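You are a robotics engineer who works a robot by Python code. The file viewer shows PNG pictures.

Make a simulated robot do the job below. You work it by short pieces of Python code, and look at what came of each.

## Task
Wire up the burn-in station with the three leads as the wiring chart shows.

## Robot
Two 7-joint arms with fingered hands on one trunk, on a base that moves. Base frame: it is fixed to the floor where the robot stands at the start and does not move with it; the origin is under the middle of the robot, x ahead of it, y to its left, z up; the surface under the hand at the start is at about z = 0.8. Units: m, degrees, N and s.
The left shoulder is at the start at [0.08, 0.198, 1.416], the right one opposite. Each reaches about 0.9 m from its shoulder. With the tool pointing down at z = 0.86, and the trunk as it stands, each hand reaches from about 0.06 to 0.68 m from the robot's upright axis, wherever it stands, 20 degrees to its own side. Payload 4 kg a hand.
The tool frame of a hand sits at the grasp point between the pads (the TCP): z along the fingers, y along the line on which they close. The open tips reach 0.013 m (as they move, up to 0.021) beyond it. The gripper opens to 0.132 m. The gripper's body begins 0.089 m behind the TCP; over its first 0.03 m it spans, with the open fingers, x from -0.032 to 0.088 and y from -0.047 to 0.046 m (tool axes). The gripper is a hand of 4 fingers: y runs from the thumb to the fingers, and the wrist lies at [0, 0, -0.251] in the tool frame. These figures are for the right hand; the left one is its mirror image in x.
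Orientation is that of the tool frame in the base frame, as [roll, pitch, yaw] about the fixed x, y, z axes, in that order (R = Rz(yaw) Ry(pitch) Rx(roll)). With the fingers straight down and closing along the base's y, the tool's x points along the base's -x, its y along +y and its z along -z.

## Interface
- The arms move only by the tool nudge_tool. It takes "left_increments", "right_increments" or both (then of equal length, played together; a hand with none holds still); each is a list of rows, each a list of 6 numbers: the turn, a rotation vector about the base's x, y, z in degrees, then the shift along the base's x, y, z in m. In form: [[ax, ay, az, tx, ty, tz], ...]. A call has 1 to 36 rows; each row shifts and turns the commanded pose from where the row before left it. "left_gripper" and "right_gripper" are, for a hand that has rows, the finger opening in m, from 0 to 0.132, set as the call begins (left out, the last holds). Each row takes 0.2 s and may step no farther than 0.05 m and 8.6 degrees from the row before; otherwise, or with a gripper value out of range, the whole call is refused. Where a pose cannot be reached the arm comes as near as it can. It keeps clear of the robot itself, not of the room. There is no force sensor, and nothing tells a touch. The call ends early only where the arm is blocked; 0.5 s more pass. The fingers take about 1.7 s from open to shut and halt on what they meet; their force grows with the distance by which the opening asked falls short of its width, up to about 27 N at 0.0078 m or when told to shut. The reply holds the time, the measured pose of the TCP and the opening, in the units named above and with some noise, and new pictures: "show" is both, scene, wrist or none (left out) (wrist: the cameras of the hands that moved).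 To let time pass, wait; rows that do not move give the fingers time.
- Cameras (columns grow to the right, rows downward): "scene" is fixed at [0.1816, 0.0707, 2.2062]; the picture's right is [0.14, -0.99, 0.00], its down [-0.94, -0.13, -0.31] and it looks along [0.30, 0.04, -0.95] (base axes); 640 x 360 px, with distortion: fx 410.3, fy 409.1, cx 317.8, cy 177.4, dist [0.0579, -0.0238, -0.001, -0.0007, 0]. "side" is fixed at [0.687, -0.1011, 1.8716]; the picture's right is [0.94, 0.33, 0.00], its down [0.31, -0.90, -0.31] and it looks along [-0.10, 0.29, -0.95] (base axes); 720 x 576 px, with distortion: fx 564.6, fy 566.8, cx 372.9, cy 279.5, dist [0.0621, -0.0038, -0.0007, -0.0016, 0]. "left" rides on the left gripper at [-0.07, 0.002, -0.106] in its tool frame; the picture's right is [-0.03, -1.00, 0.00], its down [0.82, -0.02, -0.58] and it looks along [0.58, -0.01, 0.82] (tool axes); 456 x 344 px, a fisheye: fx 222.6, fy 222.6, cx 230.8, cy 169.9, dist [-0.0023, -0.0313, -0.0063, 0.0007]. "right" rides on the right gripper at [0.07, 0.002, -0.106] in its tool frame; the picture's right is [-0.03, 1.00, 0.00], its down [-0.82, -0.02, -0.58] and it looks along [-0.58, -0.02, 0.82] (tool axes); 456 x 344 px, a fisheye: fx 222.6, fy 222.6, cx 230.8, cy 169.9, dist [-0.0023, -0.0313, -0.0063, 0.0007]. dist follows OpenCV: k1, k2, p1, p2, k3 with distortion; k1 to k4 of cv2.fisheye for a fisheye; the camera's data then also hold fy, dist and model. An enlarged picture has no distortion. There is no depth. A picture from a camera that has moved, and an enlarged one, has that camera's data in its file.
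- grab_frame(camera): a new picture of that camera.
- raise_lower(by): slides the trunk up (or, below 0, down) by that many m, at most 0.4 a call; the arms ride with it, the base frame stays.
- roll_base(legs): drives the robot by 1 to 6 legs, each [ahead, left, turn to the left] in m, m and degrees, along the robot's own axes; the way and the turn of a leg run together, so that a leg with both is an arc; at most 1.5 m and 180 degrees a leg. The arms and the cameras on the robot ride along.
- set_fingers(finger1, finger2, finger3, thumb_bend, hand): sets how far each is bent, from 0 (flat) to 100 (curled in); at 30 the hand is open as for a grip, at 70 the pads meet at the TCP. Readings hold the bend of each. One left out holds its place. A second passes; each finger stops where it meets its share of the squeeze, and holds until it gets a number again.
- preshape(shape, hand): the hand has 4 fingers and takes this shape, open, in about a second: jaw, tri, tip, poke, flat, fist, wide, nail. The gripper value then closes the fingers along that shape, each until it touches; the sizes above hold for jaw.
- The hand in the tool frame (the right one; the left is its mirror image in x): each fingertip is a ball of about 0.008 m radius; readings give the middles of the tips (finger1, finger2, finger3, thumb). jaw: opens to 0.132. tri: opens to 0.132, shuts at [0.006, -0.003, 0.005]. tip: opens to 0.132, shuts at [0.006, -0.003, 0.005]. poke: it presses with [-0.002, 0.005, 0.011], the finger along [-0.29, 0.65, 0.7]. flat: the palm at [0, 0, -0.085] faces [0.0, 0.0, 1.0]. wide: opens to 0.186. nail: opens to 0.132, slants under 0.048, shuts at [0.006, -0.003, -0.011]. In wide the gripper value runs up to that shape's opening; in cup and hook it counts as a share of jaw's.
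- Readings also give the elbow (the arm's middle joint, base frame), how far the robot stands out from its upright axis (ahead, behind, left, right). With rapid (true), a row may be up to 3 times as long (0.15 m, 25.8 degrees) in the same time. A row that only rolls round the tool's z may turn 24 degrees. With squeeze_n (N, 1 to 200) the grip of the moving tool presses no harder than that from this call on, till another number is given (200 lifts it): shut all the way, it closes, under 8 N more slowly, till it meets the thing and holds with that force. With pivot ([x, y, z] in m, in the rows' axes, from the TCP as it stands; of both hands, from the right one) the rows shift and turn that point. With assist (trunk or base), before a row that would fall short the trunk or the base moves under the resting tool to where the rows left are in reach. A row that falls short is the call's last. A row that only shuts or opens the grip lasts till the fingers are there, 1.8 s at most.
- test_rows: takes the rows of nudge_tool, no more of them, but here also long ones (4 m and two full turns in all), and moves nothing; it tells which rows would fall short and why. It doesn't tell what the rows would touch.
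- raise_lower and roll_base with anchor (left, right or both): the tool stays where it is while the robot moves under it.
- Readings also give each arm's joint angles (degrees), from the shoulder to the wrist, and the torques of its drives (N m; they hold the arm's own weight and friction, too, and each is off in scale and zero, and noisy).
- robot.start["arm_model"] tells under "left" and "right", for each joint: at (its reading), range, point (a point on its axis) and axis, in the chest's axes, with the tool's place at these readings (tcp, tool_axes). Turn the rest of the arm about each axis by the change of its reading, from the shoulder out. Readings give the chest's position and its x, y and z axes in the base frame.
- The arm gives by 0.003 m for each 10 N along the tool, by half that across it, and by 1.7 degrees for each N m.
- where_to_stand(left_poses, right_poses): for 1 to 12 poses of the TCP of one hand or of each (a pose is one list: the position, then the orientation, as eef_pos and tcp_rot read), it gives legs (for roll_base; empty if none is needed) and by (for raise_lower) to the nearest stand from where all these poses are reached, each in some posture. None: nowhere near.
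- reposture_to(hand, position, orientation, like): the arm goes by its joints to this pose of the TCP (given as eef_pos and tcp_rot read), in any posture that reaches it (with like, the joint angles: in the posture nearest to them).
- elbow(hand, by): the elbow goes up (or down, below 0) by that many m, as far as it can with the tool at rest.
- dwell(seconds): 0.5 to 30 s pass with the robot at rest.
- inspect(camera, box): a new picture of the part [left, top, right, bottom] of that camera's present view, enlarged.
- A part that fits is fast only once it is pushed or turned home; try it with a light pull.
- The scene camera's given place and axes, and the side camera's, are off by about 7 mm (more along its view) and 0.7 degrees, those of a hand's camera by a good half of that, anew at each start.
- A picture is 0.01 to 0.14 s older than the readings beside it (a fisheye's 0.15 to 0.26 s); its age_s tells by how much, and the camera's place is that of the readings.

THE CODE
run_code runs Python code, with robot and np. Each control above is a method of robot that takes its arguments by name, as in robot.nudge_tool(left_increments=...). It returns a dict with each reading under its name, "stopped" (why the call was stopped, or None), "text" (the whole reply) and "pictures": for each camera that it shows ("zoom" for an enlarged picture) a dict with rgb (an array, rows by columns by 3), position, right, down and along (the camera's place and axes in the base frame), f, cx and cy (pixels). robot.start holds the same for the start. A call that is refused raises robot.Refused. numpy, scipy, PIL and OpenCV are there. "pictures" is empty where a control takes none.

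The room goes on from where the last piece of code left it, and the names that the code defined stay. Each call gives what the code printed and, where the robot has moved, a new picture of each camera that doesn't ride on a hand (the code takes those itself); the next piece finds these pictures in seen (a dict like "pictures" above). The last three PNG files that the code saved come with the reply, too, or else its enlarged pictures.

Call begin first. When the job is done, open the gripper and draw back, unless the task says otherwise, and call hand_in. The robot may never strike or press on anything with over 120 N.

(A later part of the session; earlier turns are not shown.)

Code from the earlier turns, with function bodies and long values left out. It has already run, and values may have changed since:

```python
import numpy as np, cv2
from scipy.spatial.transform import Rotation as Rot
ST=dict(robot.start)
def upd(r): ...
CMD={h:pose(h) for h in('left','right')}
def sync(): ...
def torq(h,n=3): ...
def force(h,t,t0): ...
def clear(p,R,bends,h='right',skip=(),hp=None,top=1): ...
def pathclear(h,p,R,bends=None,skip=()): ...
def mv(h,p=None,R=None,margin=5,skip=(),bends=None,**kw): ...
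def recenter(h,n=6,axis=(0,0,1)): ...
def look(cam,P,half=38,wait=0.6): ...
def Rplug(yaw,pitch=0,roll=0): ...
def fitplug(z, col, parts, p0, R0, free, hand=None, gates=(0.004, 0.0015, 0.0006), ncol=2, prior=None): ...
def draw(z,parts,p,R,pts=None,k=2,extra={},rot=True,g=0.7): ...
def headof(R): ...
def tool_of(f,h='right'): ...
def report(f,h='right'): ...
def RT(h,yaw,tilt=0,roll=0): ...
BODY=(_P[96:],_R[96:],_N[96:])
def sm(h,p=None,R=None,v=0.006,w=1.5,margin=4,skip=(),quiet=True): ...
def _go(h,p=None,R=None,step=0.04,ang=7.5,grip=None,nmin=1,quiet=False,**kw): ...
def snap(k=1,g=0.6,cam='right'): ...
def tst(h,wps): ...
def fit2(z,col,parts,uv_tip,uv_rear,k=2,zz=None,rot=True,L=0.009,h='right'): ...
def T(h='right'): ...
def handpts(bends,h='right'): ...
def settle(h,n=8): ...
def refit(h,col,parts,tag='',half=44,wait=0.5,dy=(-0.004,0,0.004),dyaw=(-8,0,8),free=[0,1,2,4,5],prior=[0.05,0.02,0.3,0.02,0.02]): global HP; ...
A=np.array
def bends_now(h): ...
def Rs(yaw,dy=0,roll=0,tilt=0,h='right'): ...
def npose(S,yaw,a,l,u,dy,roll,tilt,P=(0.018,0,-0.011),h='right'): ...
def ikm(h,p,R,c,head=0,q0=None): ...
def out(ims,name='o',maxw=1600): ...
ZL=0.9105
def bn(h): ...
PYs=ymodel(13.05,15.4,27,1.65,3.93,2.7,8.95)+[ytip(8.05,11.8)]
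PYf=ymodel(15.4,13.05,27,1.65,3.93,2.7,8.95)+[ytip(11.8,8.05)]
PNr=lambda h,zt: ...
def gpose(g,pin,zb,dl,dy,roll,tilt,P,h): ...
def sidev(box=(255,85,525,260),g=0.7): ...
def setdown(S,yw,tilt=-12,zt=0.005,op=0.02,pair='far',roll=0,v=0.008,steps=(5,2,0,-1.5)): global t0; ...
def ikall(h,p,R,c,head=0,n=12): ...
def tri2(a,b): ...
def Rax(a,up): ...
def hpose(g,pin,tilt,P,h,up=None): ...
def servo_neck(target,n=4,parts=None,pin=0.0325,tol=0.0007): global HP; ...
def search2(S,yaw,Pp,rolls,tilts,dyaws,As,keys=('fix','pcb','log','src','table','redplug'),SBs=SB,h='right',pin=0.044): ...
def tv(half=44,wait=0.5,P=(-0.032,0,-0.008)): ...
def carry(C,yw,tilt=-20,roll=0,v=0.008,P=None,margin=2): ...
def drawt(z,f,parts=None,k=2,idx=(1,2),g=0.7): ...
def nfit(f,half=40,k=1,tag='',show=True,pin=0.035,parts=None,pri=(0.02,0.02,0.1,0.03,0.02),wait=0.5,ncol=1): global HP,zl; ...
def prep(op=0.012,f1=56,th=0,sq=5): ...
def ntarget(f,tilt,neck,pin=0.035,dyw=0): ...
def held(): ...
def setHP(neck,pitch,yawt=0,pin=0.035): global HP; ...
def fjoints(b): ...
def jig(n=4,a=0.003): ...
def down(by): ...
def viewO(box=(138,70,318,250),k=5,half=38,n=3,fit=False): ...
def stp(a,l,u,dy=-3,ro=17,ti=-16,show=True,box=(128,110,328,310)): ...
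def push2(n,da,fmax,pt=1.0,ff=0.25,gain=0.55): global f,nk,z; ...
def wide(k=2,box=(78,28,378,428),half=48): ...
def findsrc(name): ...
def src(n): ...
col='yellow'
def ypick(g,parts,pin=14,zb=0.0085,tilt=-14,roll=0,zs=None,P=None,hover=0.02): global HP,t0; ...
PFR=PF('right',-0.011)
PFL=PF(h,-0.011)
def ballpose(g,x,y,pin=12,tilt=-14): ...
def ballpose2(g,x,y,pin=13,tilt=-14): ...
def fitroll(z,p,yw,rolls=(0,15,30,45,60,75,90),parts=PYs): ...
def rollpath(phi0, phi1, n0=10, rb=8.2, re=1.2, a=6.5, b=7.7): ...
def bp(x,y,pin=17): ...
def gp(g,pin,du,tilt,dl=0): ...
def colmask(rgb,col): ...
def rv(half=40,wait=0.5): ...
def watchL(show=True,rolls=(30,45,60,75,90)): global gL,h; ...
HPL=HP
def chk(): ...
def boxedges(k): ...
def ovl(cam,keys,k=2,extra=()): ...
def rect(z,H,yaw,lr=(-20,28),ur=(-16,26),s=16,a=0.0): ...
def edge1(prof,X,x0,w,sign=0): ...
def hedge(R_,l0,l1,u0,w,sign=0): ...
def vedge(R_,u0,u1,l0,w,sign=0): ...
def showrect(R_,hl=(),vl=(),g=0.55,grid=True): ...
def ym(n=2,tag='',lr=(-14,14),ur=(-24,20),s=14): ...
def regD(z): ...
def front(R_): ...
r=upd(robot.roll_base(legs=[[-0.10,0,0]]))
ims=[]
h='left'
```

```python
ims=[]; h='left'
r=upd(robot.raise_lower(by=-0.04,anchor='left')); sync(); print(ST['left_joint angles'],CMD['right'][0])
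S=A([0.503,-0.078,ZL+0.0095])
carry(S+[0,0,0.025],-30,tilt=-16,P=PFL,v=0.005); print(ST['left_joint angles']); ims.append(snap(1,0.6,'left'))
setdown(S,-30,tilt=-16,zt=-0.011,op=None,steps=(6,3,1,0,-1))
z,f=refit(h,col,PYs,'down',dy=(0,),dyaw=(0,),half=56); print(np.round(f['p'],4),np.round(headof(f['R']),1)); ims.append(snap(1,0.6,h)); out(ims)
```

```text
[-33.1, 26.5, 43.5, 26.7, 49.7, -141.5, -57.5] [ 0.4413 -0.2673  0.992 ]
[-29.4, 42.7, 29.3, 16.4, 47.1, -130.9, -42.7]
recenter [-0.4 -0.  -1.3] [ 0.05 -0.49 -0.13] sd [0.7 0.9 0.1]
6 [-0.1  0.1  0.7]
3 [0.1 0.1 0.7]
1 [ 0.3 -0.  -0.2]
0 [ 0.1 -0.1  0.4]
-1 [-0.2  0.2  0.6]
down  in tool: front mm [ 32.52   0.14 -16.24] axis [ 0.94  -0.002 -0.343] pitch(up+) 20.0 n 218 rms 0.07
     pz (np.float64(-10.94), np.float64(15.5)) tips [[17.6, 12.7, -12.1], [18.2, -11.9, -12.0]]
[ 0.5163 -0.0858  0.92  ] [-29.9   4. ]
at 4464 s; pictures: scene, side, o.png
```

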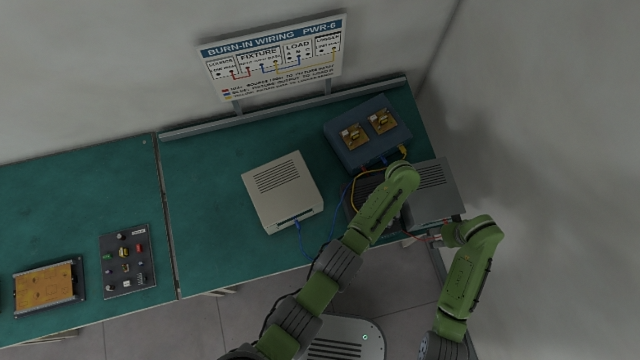

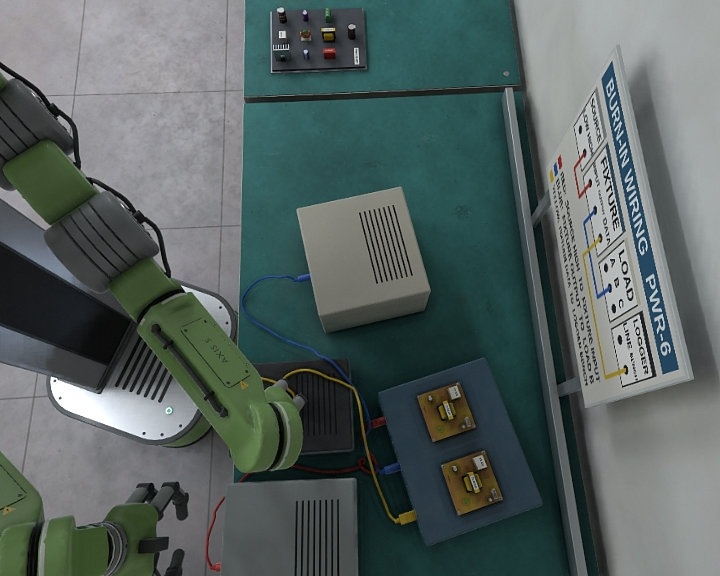

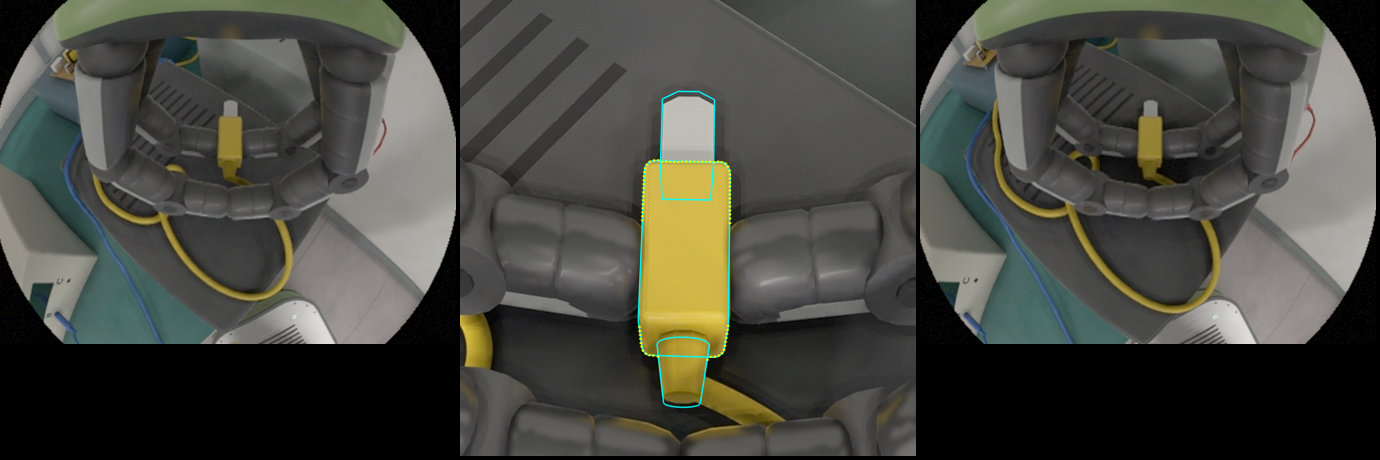

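```python
ims=[]
upd(robot.nudge_tool(left_increments=[[0]*6],left_gripper=0.038)); print(settle(h))
z=look(h,f['p']-f['R'][:,0]*0.012,56,1.0); ims.append(draw(z,None,None,None,k=1))
_go(h,CMD[h][0]+[0,0,0.025],nmin=6,quiet=True)
z=look(h,f['p']-f['R'][:,0]*0.012,50,1.0); ims.append(draw(z,None,None,None,k=1)); ims.append(snap(1,0.6,h)); out(ims)
```

```text
[[-18.4, 27.6, -12.0], [17.3, 27.7, -11.4], [17.7, -25.9, -11.0], [-17.7, -26.0, -10.3]]
at 4471 s; pictures: scene, side, o.png
```

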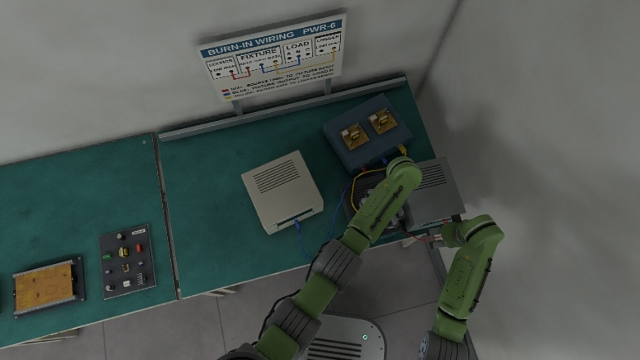

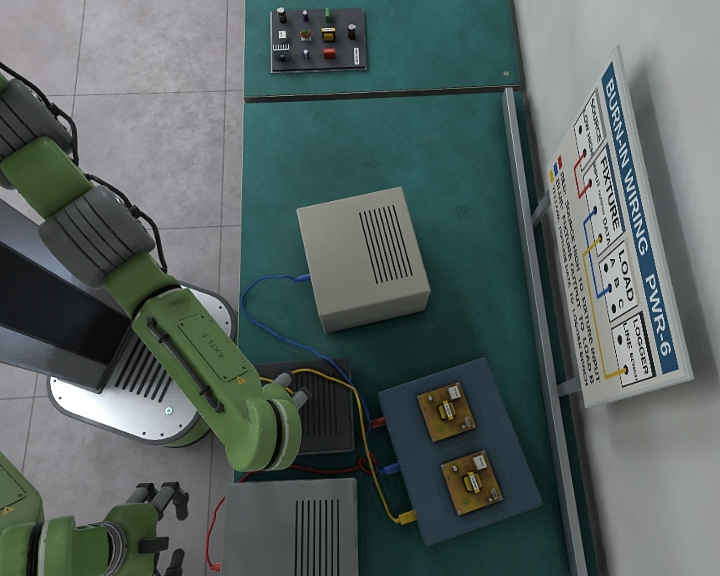

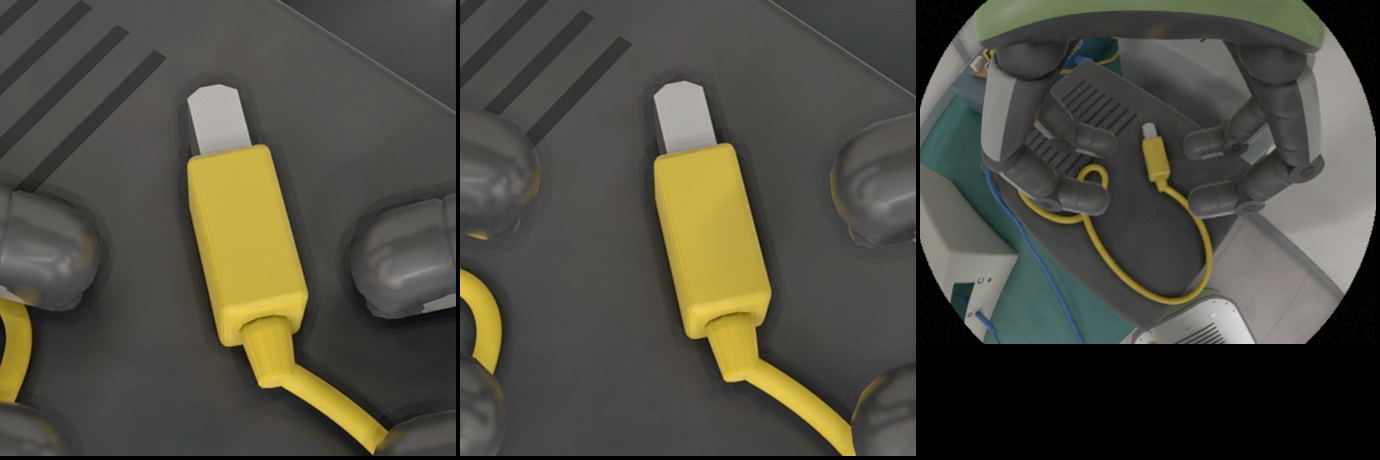

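```python
ims=[]
ZS=ZL
def fitroll(z,p,yw,rolls=(0,15,30,45,60,75,90),parts=PYs):
    res=[]
    for ro in rolls:
        a=np.radians(ro%180); hh=0.0065*abs(np.sin(a))+0.0077*abs(np.cos(a)); p0=A([p[0],p[1],ZS+hh])
        try: q=fitplug(z,'yellow',parts,p0,Rplug(yw,0,ro),[0,1,2,3,4,5],hand=h,prior=[0.02,0.02,0.3,0.01,0.05,0.02])
        except Exception as e: continue
        res.append((q['n']*(1-min(q['rms'],0.45)/0.5),q))
    q=max(res,key=lambda t:t[0])[1]; e=Rot.from_matrix(q['R']).as_euler('ZYX',degrees=True); print(np.round(q['p'],4),np.round(e,1),q['n'],round(q['rms'],2)); q['roll']=e[2]; return q
gL=fit2(z,col,PYs,(220,88),(282,375),k=1,zz=ZL+0.0077,L=0.014,h='left'); gL=fitroll(z,gL['p'],headof(gL['R'])[0],rolls=(0,10)); ims.append(draw(z,PYs,gL['p'],gL['R'],None,k=1)); out(ims)
from scipy.spatial.distance import cdist
PNL=PNr('left',-0.011)
def hh(pl,Rl,bl,pr,Rr_,br,top=3):
    Pl,rl,Nl=handpts(bl,'left'); Pr,rr,Nr=handpts(br,'right'); d=cdist(pl+Pl@Rl.T,pr+Pr@Rr_.T)-rl[:,None]-rr[None]; o=[];seen_=set()
    for k in np.argsort(d,axis=None)[:4000]:
        i,j=np.unravel_index(k,d.shape); key=(Nl[i],Nr[j])
        if key not in seen_: seen_.add(key); o.append((round(float(d[i,j])*1000,1),)+key)
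        if len(o)>=top: break
    return o
print(set(BODY[2]))
O=A([0.5,-0.05,0.97])
for pinL,yl in ((4,0.0125),(-7,0.010)):
  for tl in (4,):
    for tr in (0,10,20):
        pl,Rl=npose(O,0,-pinL,0,0,0,-45,tl,PNL,'left'); pr,Rr_=npose(O,0,-21,0,0,0,45,tr,PFR,'right')
        print(pinL,tl,tr,hh(pl,Rl,[('n',yl),('n',0.004),('n',0.004),('n',yl)],pr,Rr_,[('n',0.022)]*4,4))
```

```text
[ 0.5156 -0.0866  0.9182] -16.5 427 0.15
[ 0.516  -0.0868  0.9171] [-16.4  -0.2   0.7] 422 0.1
{'blk', 'palm', 'cam', 'wrist'}
4 4 0 [(-7.3, 'f1.0', 'f2.0'), (-6.6, 'f1.0', 'f2.1'), (-1.9, 'f1.1', 'f2.0'), (7.8, 'palm', 'f2.0')]
4 4 10 [(-0.6, 'f1.0', 'f2.0'), (0.1, 'f1.0', 'f2.1'), (6.6, 'f1.1', 'f2.0'), (8.6, 'palm', 'f2.0')]
4 4 20 [(6.0, 'f1.0', 'f2.0'), (6.5, 'f1.0', 'f2.1'), (10.8, 'palm', 'f2.0'), (11.5, 'palm', 'f2.1')]
-7 4 0 [(3.6, 'f1.0', 'f2.0'), (4.3, 'f1.0', 'f2.1'), (8.5, 'f1.1', 'f2.0'), (10.1, 'palm', 'f2.0')]
-7 4 10 [(10.3, 'f1.0', 'f2.0'), (10.9, 'f1.0', 'f2.1'), (13.5, 'palm', 'f2.0'), (14.2, 'palm', 'f2.1')]
-7 4 20 [(14.4, 'cam', 'f1.0'), (15.1, 'cam', 'f1.1'), (16.7, 'f1.0', 'f2.1'), (16.8, 'f1.0', 'f2.0')]
at 4471 s; pictures: o.png
```

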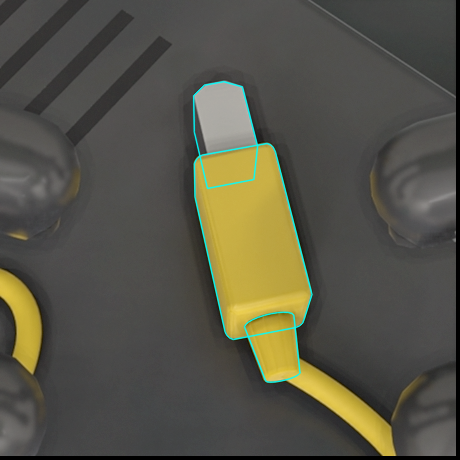

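```python
ims=[]; h='left'
upd(robot.nudge_tool(left_increments=[[0]*6],left_gripper=0.022)); print(settle(h))
gL['R']=Rplug(headof(gL['R'])[0]); gL['p'][2]=ZL+0.0077
p,R=gpose(gL,-7.5,ZL+0.009,0,0,0,4,PNL,h); print(tst(h,[(p+[0,0,0.02],R),(p,R)]),ikm(h,p,R,ST['chest position']),pathclear(h,p+[0,0,0.02],R))
mv(h,p+[0,0,0.025],R,quiet=True,step=0.01,ang=3); recenter(h,4); print(ST['left_joint angles'])
z=look(h,gL['p']-gL['R'][:,0]*0.008,56,0.5); g=fitplug(z,col,PYs,gL['p'],gL['R'],[0,1,5],hand=h); print(np.round(g['p'],4),round(headof(g['R'])[0],1),g['n'],round(g['rms'],2))
g2=fitplug(z,col,PYs,g['p'],g['R'],[0,1,2,5],hand=h); print(np.round(g2['p'],4),g2['rms'])
ims.append(draw(z,PYs,g['p'],g['R'],g['pts'],k=1)); ims.append(snap(1,0.6,h)); out(ims)
```

```text
[[-17.9, 19.1, -11.3], [18.1, 18.7, -10.4], [17.7, -18.7, -10.8], [-17.6, -18.4, -11.1]]
every row is in reach (40, [-30, 38, 15, 43, 36, -112, -40], 0.0) (18.8, 'src', 'f2.1')
recenter [0.8 0.6 0.6] [ 0.06  0.19 -0.24] sd [0.7 0.8 0.4]
[-29.2, 32.5, 33.7, 29.8, 36.1, -112.6, -39.7]
[ 0.5171 -0.0871  0.9182] -16.9 471 0.16
[ 0.5172 -0.0871  0.918 ] 0.17810887191864325
at 4479 s; pictures: scene, side, o.png
```

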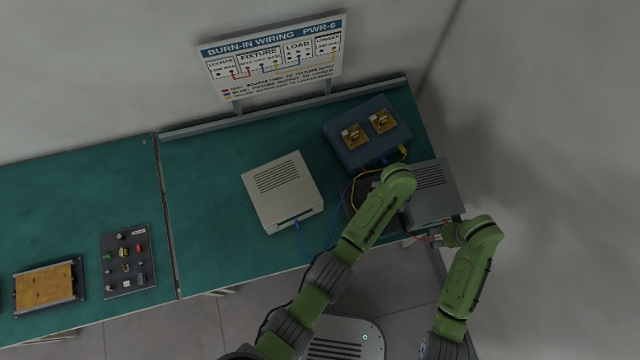

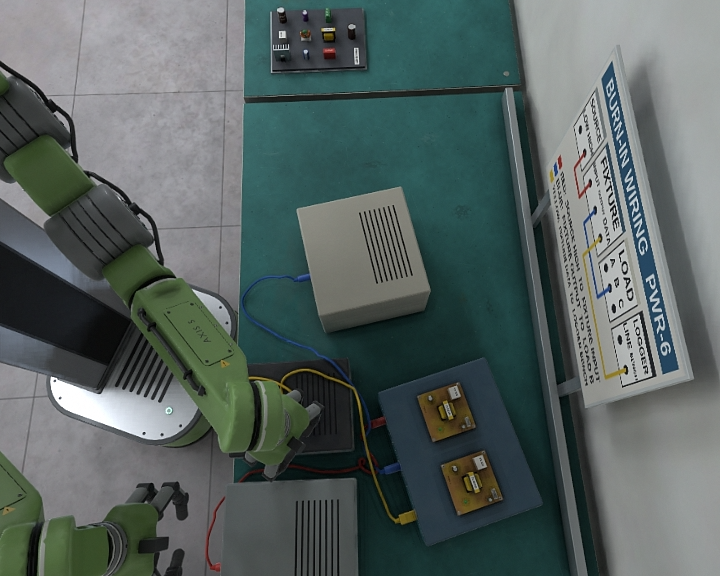

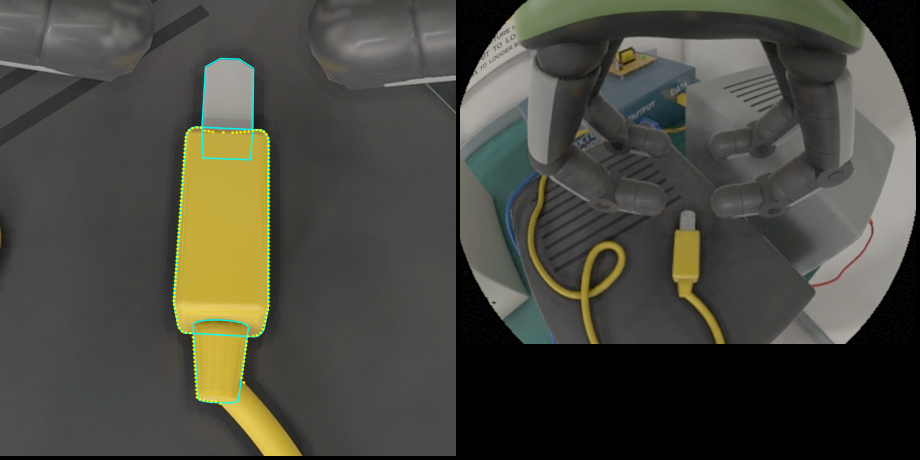

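```python
ims=[]
p,R=gpose(g,-7.3,ZL+0.009,0,0,0,4,PNL,h); print(clear(p,R,bends_now(h),h,(),None,3)); t0=torq(h,1)
mv(h,p+[0,0,0.006],R,margin=0,step=0.006,quiet=True); mv(h,p,R,margin=-3,step=0.003,quiet=True); print(np.round(force(h,torq(h,1),t0),1))
z=look(h,g['p']-g['R'][:,0]*0.008,60,0.5); f=fitplug(z,col,PYs,g['p'],g['R'],[0,1,2,5],hand=h); report(f,h); HP=tool_of(f,h); ims.append(drawt(z,f,PYs,k=2,idx=(0,3))); print(T(h)); out(ims)
```

```text
[(2.3, 'log', 'f1.2'), (9.1, 'src', 'f2.1'), (100.2, 'redplug', 'f3.1')]
[0.  0.2 0. ]
  in tool: front mm [-25.21  -0.87 -10.24] axis [ 0.998 -0.     0.07 ] pitch(up+) -4.0 n 564 rms 0.15
[[-17.9, 19.1, -11.3], [18.1, 18.7, -10.4], [17.7, -18.7, -10.8], [-17.6, -18.4, -11.1]]
at 4482 s; pictures: scene, side, o.png
```

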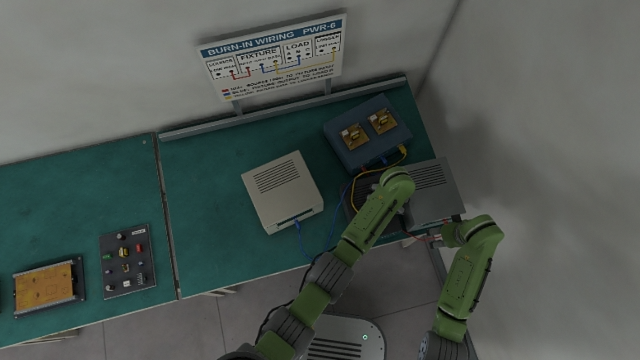

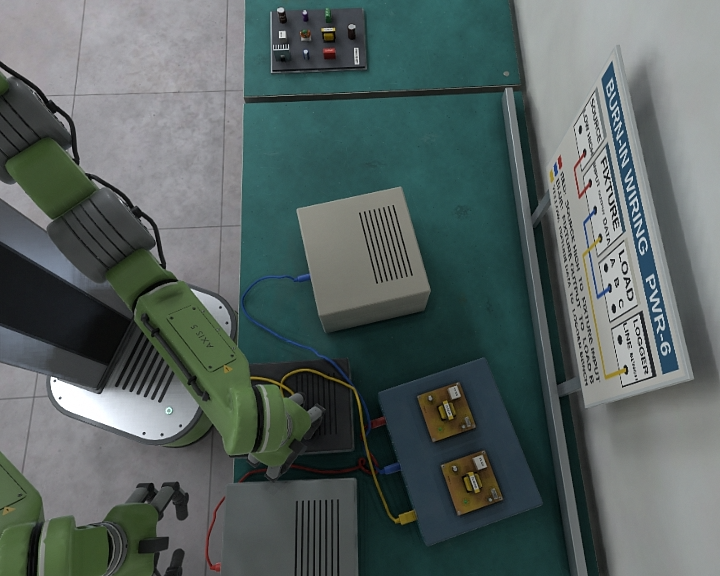

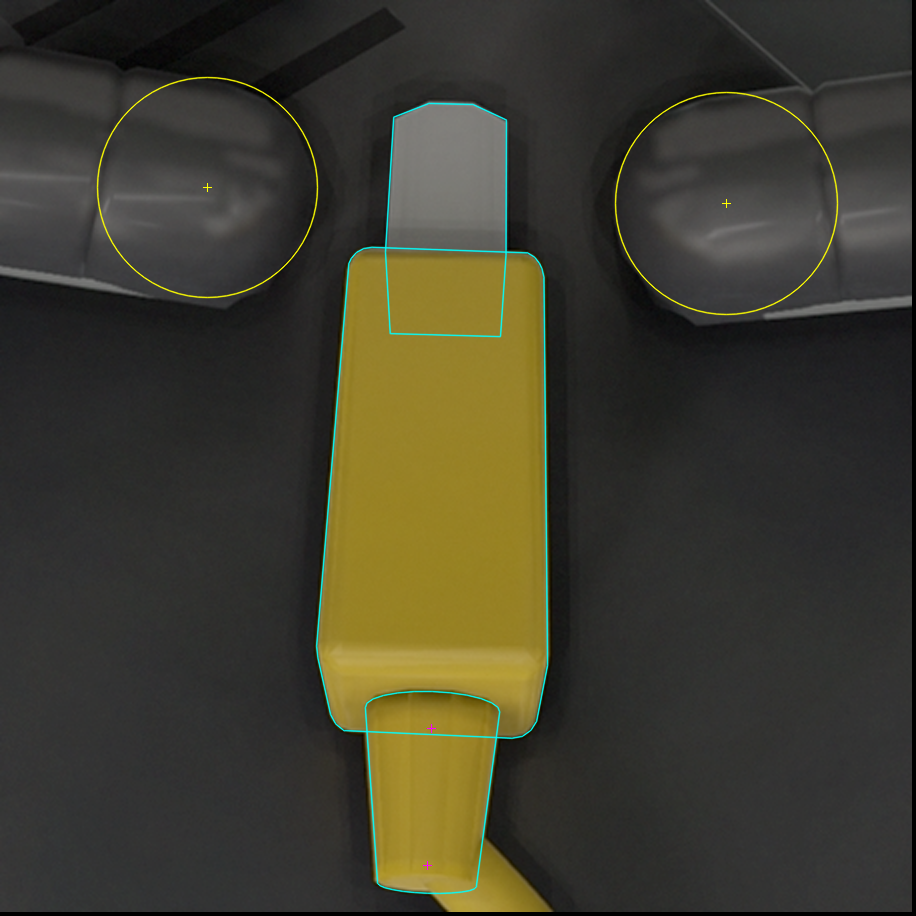

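```python
ims=[]
upd(robot.nudge_tool(left_increments=[[0]*6],left_gripper=0.0,squeeze_n=7)); print(settle(h))
z,f=refit(h,col,PYs,'7N',dy=(0,),dyaw=(0,),half=60)
upd(robot.nudge_tool(left_increments=[[0]*6]*2,squeeze_n=20)); print(settle(h))
z,f=refit(h,col,PYs,'20N',dy=(0,),dyaw=(0,),half=60)
sm(h,CMD[h][0]+[0,0,0.015],v=0.003,margin=-5)
z,f=refit(h,col,PYs,'lifted',dy=(0,),dyaw=(0,),half=60); out(ims)
```

```text
[[-18.6, 8.7, -10.7], [17.8, 6.0, -12.5], [18.0, -5.4, -12.2], [-17.4, -11.3, -11.6]]
7N  in tool: front mm [-25.09  -0.59 -10.75] axis [ 0.997 -0.006  0.075] pitch(up+) -4.3 n 327 rms 0.10
     pz (np.float64(-10.22), np.float64(-7.1)) tips [[17.8, 6.0, -12.5], [18.0, -5.4, -12.2]]
[[-17.7, 8.1, -11.5], [17.8, 4.9, -13.2], [18.6, -4.7, -12.4], [-19.1, -9.5, -10.7]]
20N  in tool: front mm [-25.62  -0.17 -12.19] axis [ 0.997 -0.027  0.077] pitch(up+) -4.4 n 297 rms 0.12
     pz (np.float64(-11.6), np.float64(-7.6)) tips [[17.8, 4.9, -13.2], [18.6, -4.7, -12.4]]
lifted  in tool: front mm [-25.74  -0.42 -11.38] axis [1.    0.005 0.012] pitch(up+) -0.7 n 292 rms 0.12
     pz (np.float64(-11.28), np.float64(-7.7)) tips [[17.8, 4.9, -13.2], [18.6, -4.7, -12.4]]
at 4491 s; pictures: scene, side, o.png
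```

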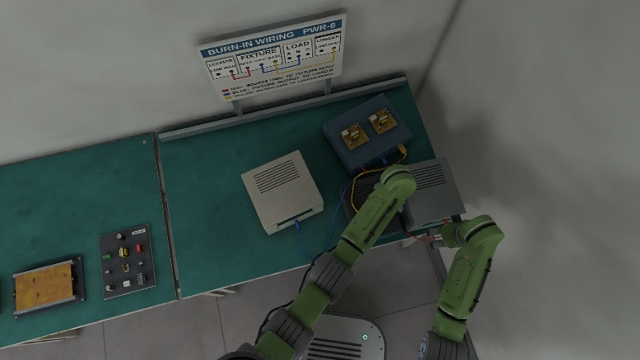

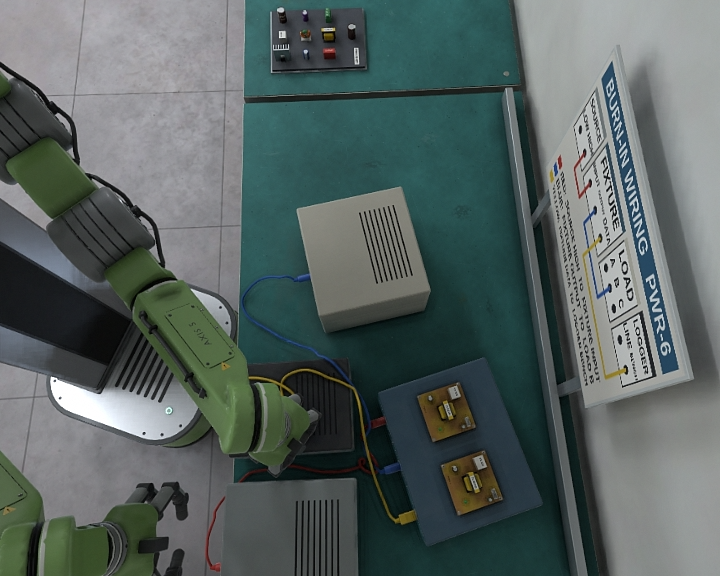

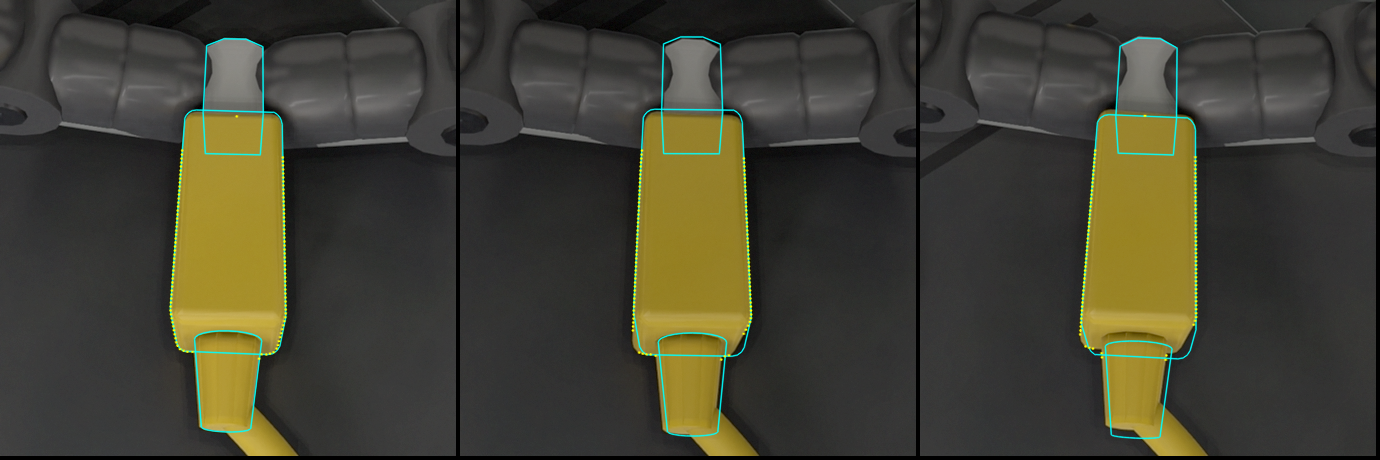

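```python
ims=[]
def lfit(tag='',wait=0.5,k=1,parts=PYs,show=True):
    global HPL,h
    h0=h; h='left'; p_,R_=CMD[h]; P=p_+R_@HPL[0]; RR=R_@HPL[1]; z=look(h,P-RR[:,0]*0.012,60,wait); best=None
    for dr in (0,-12,12):
        for dp in (0,8):
            R0=RR@Rot.from_euler('xy',[dr,-dp],degrees=True).as_matrix(); p0=P+RR[:,0]*0.0075-R0[:,0]*0.0075
            try: f=fitplug(z,col,parts,p0,R0,[0,1,2,3,4,5],hand=h,prior=[0.1,0.05,0.3,0.01,0.02,0.02],gates=(0.003,0.0012,0.0005))
            except Exception: continue
            sc=f['n']*(1-min(f['rms'],0.4)/0.5)
            if best is None or sc>best[0]*1.01: best=(sc,f)
    f=best[1]; HPL=tool_of(f,h); e=Rot.from_matrix(RT('left',0)@HPL[1]).as_euler('ZYX',degrees=True)
    print(tag,'front in tool',np.round(HPL[0]*1000,1),'yaw,-pitch,roll in tool',np.round(e,1),f['n'],round(f['rms'],2),[t[1:] for t in (T(h)[0],T(h)[3])]); h=h0
    if show: ims.append(draw(z,parts,f['p'],f['R'],f['pts'],k=k))
    return f
HPL=HP
f=lfit(); f=lfit(wait=5); ims.append(snap(1,0.6,'left')); out(ims)
```

```text
front in tool [-25.   -0.9 -11. ] yaw,-pitch,roll in tool [-0.4  2.8  5. ] 426 0.07 [[8.1, -11.5], [-9.8, -11.0]]
 front in tool [-25.3  -0.9 -10.8] yaw,-pitch,roll in tool [1.  3.4 4.2] 432 0.07 [[8.1, -11.5], [-9.6, -11.2]]
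at 4497 s; pictures: scene, side, o.png
```

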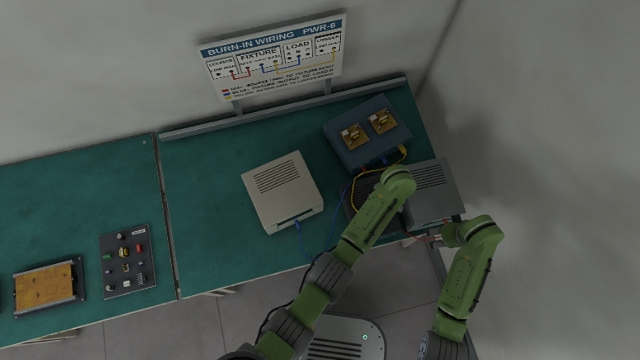

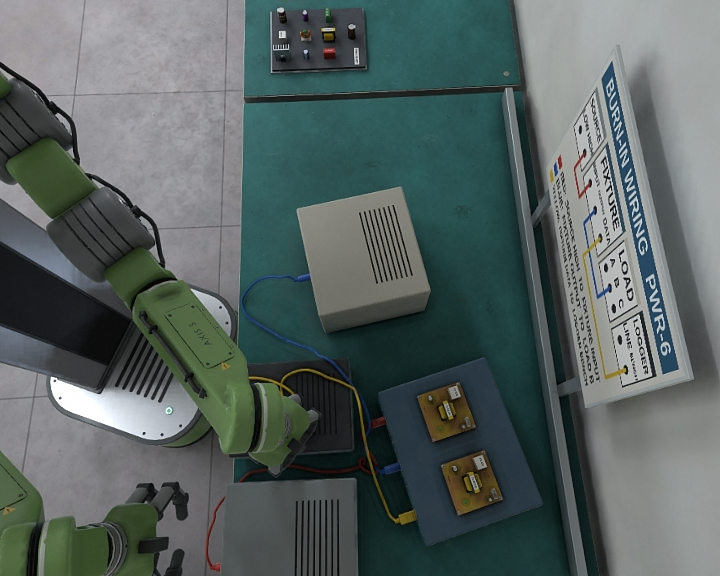

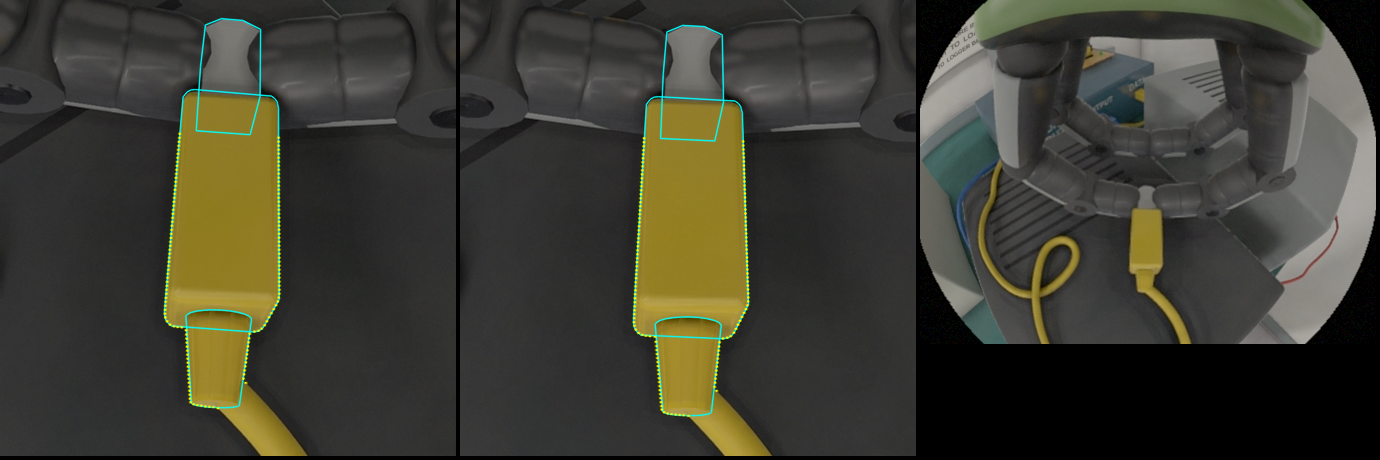

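```python
ims=[]; h='left'
O=A([0.515,-0.055,0.975]); YO=5
pl,Rl=npose(O,YO,7.5,0,0,0,-48,4,PNL,'left'); pr,Rr_=npose(O,YO,-21,0,0,0,46,14,PFR,'right')
print('L',tst('left',[(pl,Rl)]),ikm('left',pl,Rl,ST['chest position']),pathclear('left',pl,Rl))
print('R',tst('right',[(pr-Rr_[:,2]*0.06,Rr_),(pr,Rr_)]),ikm('right',pr,Rr_,ST['chest position']),clear(pr,Rr_,[('n',0.022)]*4,'right',(),None,3))
sm(h,CMD[h][0]+[0,0,0.025],v=0.004)
pm,Rm=npose(O,-5,7.5,0,0,0,-20,4,PNL,'left'); sm(h,pm,Rm,v=0.004,w=1.5); f=lfit()
sm(h,pl,Rl,v=0.004,w=1.5); f=lfit(); print(ST['left_joint angles'])
ims.append(snap(1,0.6,'left')); ims.append(snap(1,0.6,'right')); out(ims)
```

```text
L every row is in reach (48, [-8, 8, 41, 51, 77, -101, -43], 0.0) (19.1, 'log', 'f4.2')
R right hand would fall short: row 1, 2 (row 1: joint 5 at its end (1 is at the shoulder); short by 0.033 m and 9.0 degrees; another posture of the arm reaches the last pose; with assist the robot looks for a place from which the rows are in reach) (1, [1, 24, -12, 111, 163, 144, 50], 63.1) [(25.1, 'log', 'f4.1'), (49.6, 'src', 'f3.0'), (133.8, 'table', 'f4.1')]
 front in tool [-25.1  -1.  -10.8] yaw,-pitch,roll in tool [-0.3  4.   4.4] 436 0.08 [[8.1, -11.5], [-10.3, -10.5]]
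 front in tool [-25.2  -0.9 -10.7] yaw,-pitch,roll in tool [0.6 1.9 4.5] 445 0.08 [[8.1, -11.5], [-9.6, -9.5]]
[-7.8, 5.4, 48.2, 45.3, 75.8, -99.4, -43.8]
at 4512 s; pictures: scene, side, o.png
```

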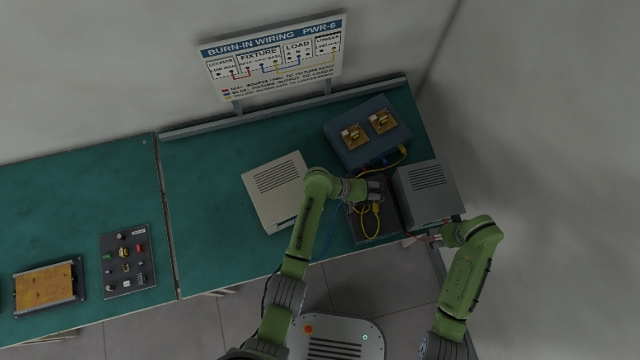

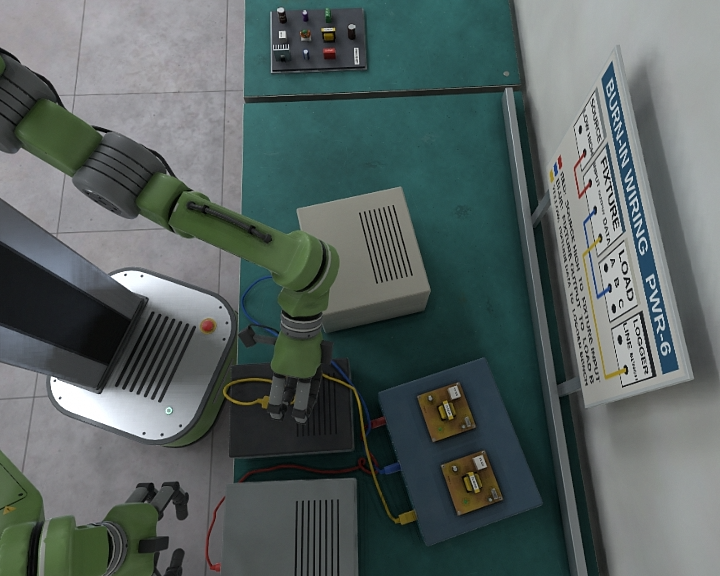

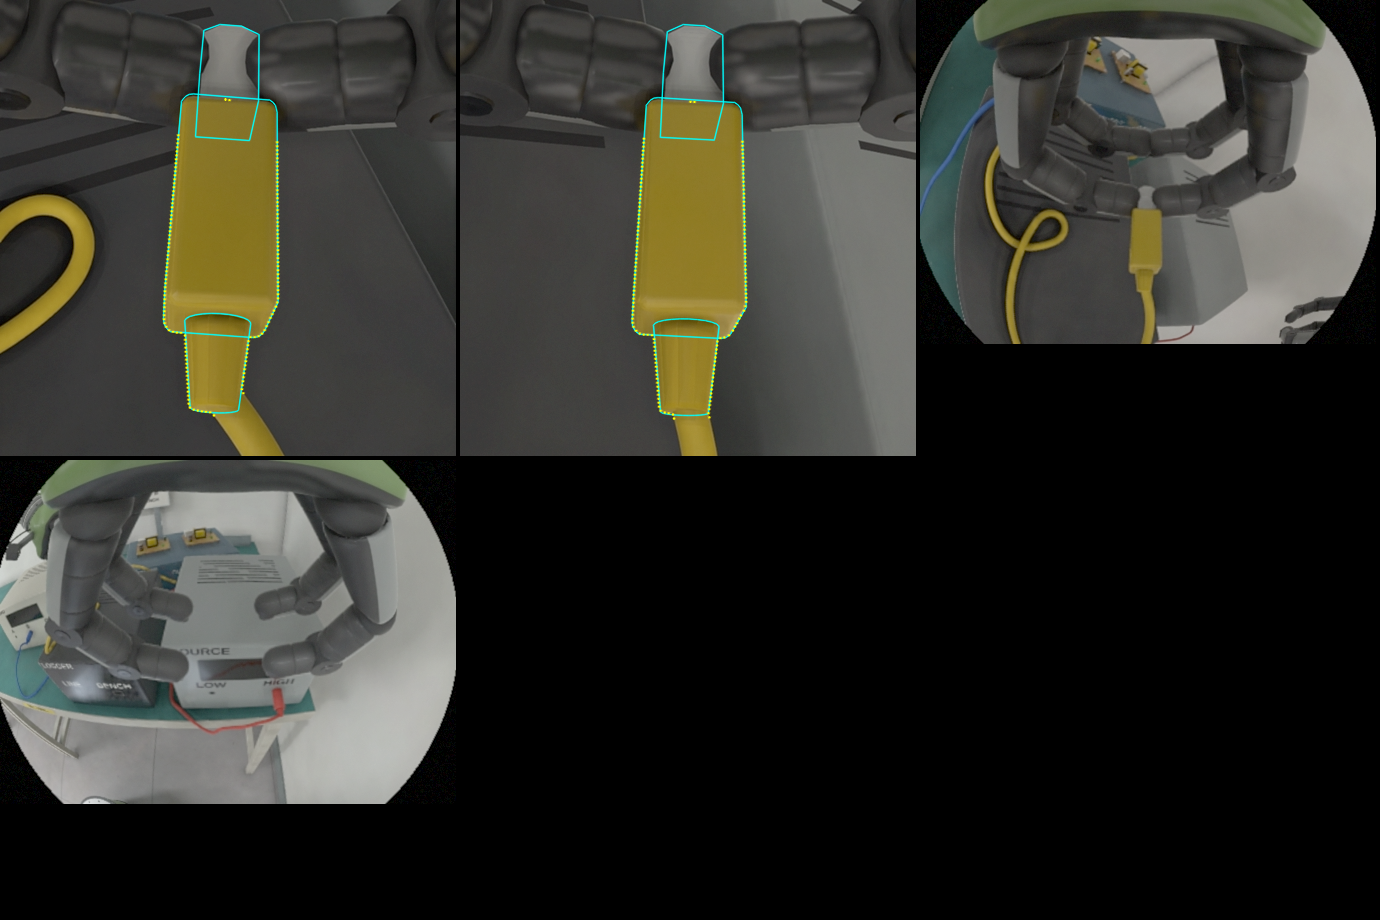

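```python
c=ST['chest position']; print(c,ST['right_joint angles'])
for rr in (0,10,20,30):
    for zz in (0.985,):
        O_=A([0.515,-0.055,zz]); pl,Rl=npose(O_,YO,7.5,0,0,0,rr-94.5,4,PNL,'left'); pr,Rr_=npose(O_,YO,-21,0,0,0,rr,14,PFR,'right')
        print(rr,'L',ikm('left',pl,Rl,c),clear(pl,Rl,bends_now('left'),'left',(),None,2))
        print('   R',ikm('right',pr,Rr_,c),ikm('right',pr-Rr_[:,2]*0.05,Rr_,c),hh(pl,Rl,bends_now('left'),pr,Rr_,[('n',0.022)]*4,2))
        print('   ',tst('left',[(pl,Rl)]),'|',tst('right',[(pr-Rr_[:,2]*0.05,Rr_),(pr,Rr_)]))
```

```text
[-0.047, -0.004, 1.365] [11.7, -25.2, 79.5, 60.7, 135.4, 135.0, 9.1]
0 L (35, [-1, 24, 10, 38, 128, -99, -78], 0.0) [(-16.4, 'load', 'wrist'), (12.4, 'log', 'f4.0')]
   R (34, [-20, -8, 55, 70, 130, 129, 57], 0.0) (25, [-20, -12, 67, 67, 123, 138, 51], 0.0) [(13.5, 'f1.0', 'f2.1'), (13.7, 'f1.0', 'f2.0')]
    every row is in reach | every row is in reach
10 L (44, [-1, 17, 18, 46, 115, -95, -69], 0.0) [(18.6, 'log', 'f4.0'), (21.4, 'load', 'wrist')]
   R (26, [-14, 0, 34, 87, 137, 135, 53], 0.0) (26, [-13, -12, 62, 73, 136, 138, 51], 0.0) [(13.5, 'f1.0', 'f2.1'), (13.7, 'f1.0', 'f2.0')]
    every row is in reach | every row is in reach
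20 L (44, [-2, 11, 29, 47, 103, -94, -62], 0.0) [(26.1, 'log', 'f4.0'), (50.7, 'load', 'palm')]
   R (16, [-9, 12, 8, 104, 147, 137, 53], 0.0) (19, [-7, -6, 46, 86, 145, 142, 48], 0.0) [(13.5, 'f1.0', 'f2.1'), (13.7, 'f1.0', 'f2.0')]
    every row is in reach | every row is in reach
30 L (44, [-4, 8, 38, 47, 92, -95, -55], 0.0) [(34.9, 'log', 'f4.0'), (71.4, 'load', 'palm')]
   R (2, [-4, 14, 2, 106, 162, 132, 57], 0.0) (10, [0, 12, 10, 108, 153, 148, 47], 0.0) [(13.5, 'f1.0', 'f2.1'), (13.7, 'f1.0', 'f2.0')]
    every row is in reach | every row is in reach
at 4512 s; pictures: scene, side
```

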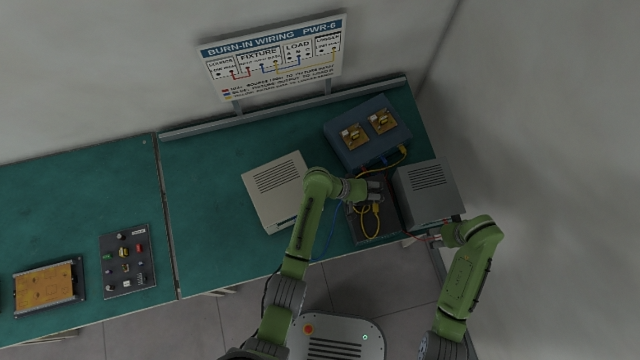

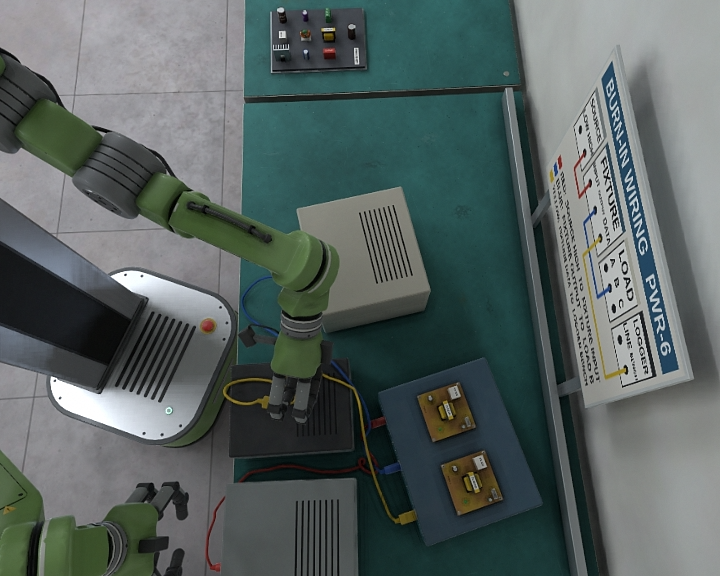

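```python
ims=[]; h='left'
O=A([0.515,-0.055,0.988]); pl,Rl=npose(O,YO,7.5,0,0,0,-79.5,4,PNL,'left')
sm(h,pl,Rl,v=0.004,w=1.5); recenter(h,4); f=lfit(); print(ST['left_joint angles'])
Rx90=Rot.from_euler('x',90,degrees=True).as_matrix()
gF=dict(p=f['p'],R=f['R']@Rx90); print(np.round(gF['p'],4),np.round(Rot.from_matrix(gF['R']).as_euler('ZYX',degrees=True),1))
def rgrip(g,pin=21,tilt=14,up=0,dl=0,delta=0.0):
    R=g['R']@Rot.from_euler('y',-tilt,degrees=True).as_matrix()@RT('right',0)
    return g['p']-g['R'][:,0]*pin*0.001+g['R'][:,2]*delta*0.001-g['R'][:,1]*dl*0.001-R@PFR-R[:,2]*up*0.001,R
def hhpath(p,R,n=12,bl=None,br=None):
    p0,R0=CMD['right']; rv=Rot.from_matrix(R@R0.T).as_rotvec()
    return min(hh(*CMD['left'],bl or bends_now('left'),p0+(p-p0)*t,Rot.from_rotvec(rv*t).as_matrix()@R0,br or bends_now('right'),1)[0] for t in np.linspace(0,1,n))
h='right'
upd(robot.nudge_tool(right_increments=[[0]*6],right_gripper=0.028,squeeze_n=200)); print(settle(h))
p,R=rgrip(gF,up=50); p1=p+A([-0.01,-0.08,0.0]); print(hhpath(p1,R),tst(h,[(p1,R),(p,R)]))
mv(h,p1,R,step=0.012,ang=3,quiet=True); print(hhpath(p,R),ST['right_joint angles'])
ims.append(snap(1,0.6,'left')); ims.append(snap(1,0.6,'right')); out(ims)
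```

```text
recenter [-2.2 -0.6 -0.4] [ 0.3   0.18 -0.2 ] sd [0.9 0.6 1.1]
 front in tool [-25.1  -0.8 -10.5] yaw,-pitch,roll in tool [0.5 2.  4.5] 411 0.11 [[8.1, -11.5], [-9.5, -10.0]]
[-0.7, 9.3, 34.2, 40.0, 109.0, -93.7, -67.1]
[ 0.5155 -0.0558  0.987 ] [ 7.1  0.2 15. ]
[[18.8, 21.6, -11.2], [-18.0, 22.3, -10.7], [-17.9, -21.5, -11.0], [17.5, -21.8, -11.0]]
(69.9, 'f1.1', 'f2.1') every row is in reach
(21.8, 'f1.0', 'f2.1') [1.9, -21.3, 73.0, 68.1, 145.5, 137.0, 37.8]
at 4528 s; pictures: scene, side, o.png
```

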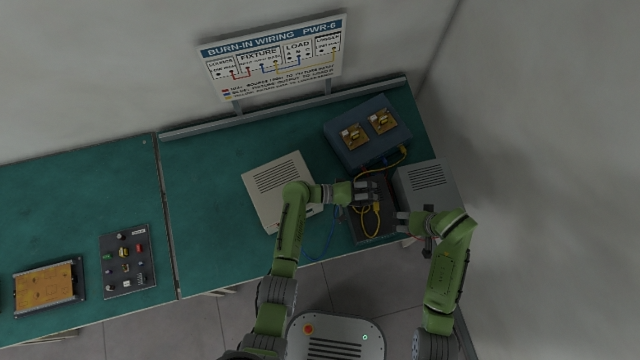

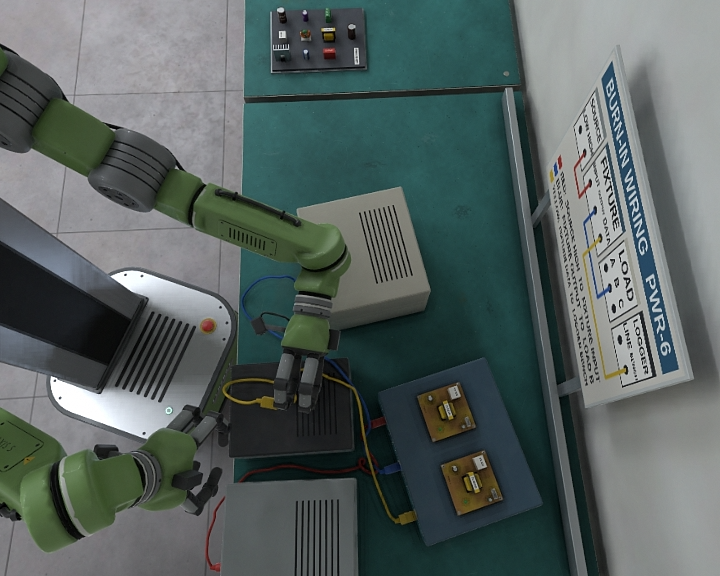

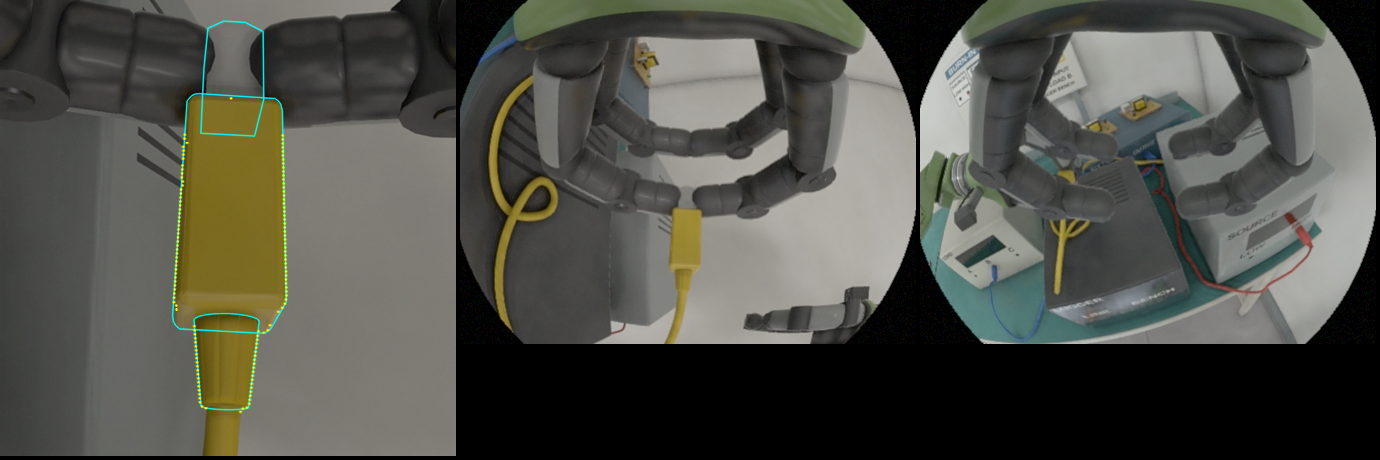

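```python
ims=[]; h='right'
p,R=rgrip(gF,up=50); print(hhpath(p,R)); mv(h,p,R,step=0.008,quiet=True); recenter(h,4)
def rfit(g,half=50,free=(0,1,2,3,4,5),prior=(0.02,0.02,0.05,0.05,0.1,0.05),show=True):
    z=look('right',g['p']-g['R'][:,0]*0.014,half,0.5)
    q=fitplug(z,col,PYf,g['p'],g['R'],list(free),hand='right',prior=list(prior),gates=(0.005,0.0015,0.0006)); print('x',np.round(q['x'],1),q['n'],round(q['rms'],2),'pin pt in tool',np.round(CMD['right'][1].T@(q['p']-q['R'][:,0]*0.021-CMD['right'][0])*1000,1))
    if show: ims.append(drawt(z,q,PYf,k=1))
    return q
q=rfit(gF); ims.append(snap(1,0.6,'right'))
p,R=rgrip(gF,up=22); print(hhpath(p,R)); mv(h,p,R,step=0.005,quiet=True); q=rfit(gF); ims.append(snap(1,0.6,'left')); print(ST['right_joint angles']); out(ims)
```

```text
(21.8, 'f1.0', 'f2.1')
recenter [-0.7  0.6 -0.3] [-0.12  0.14 -0.01] sd [0.7 0.9 0.3]
x [ 2.2 -0.1 -1.8 -0.2 -2.2  1.4] 351 0.07 pin pt in tool [-19.5  -0.6  42. ]
(16.1, 'f1.0', 'f2.1')
x [ 1.8  0.1 -0.9 -0.1 -1.9  1.4] 383 0.08 pin pt in tool [-19.4  -0.4  13. ]
[-10.6, -13.7, 62.4, 68.9, 148.6, 127.2, 54.5]
at 4537 s; pictures: scene, side, o.png
```

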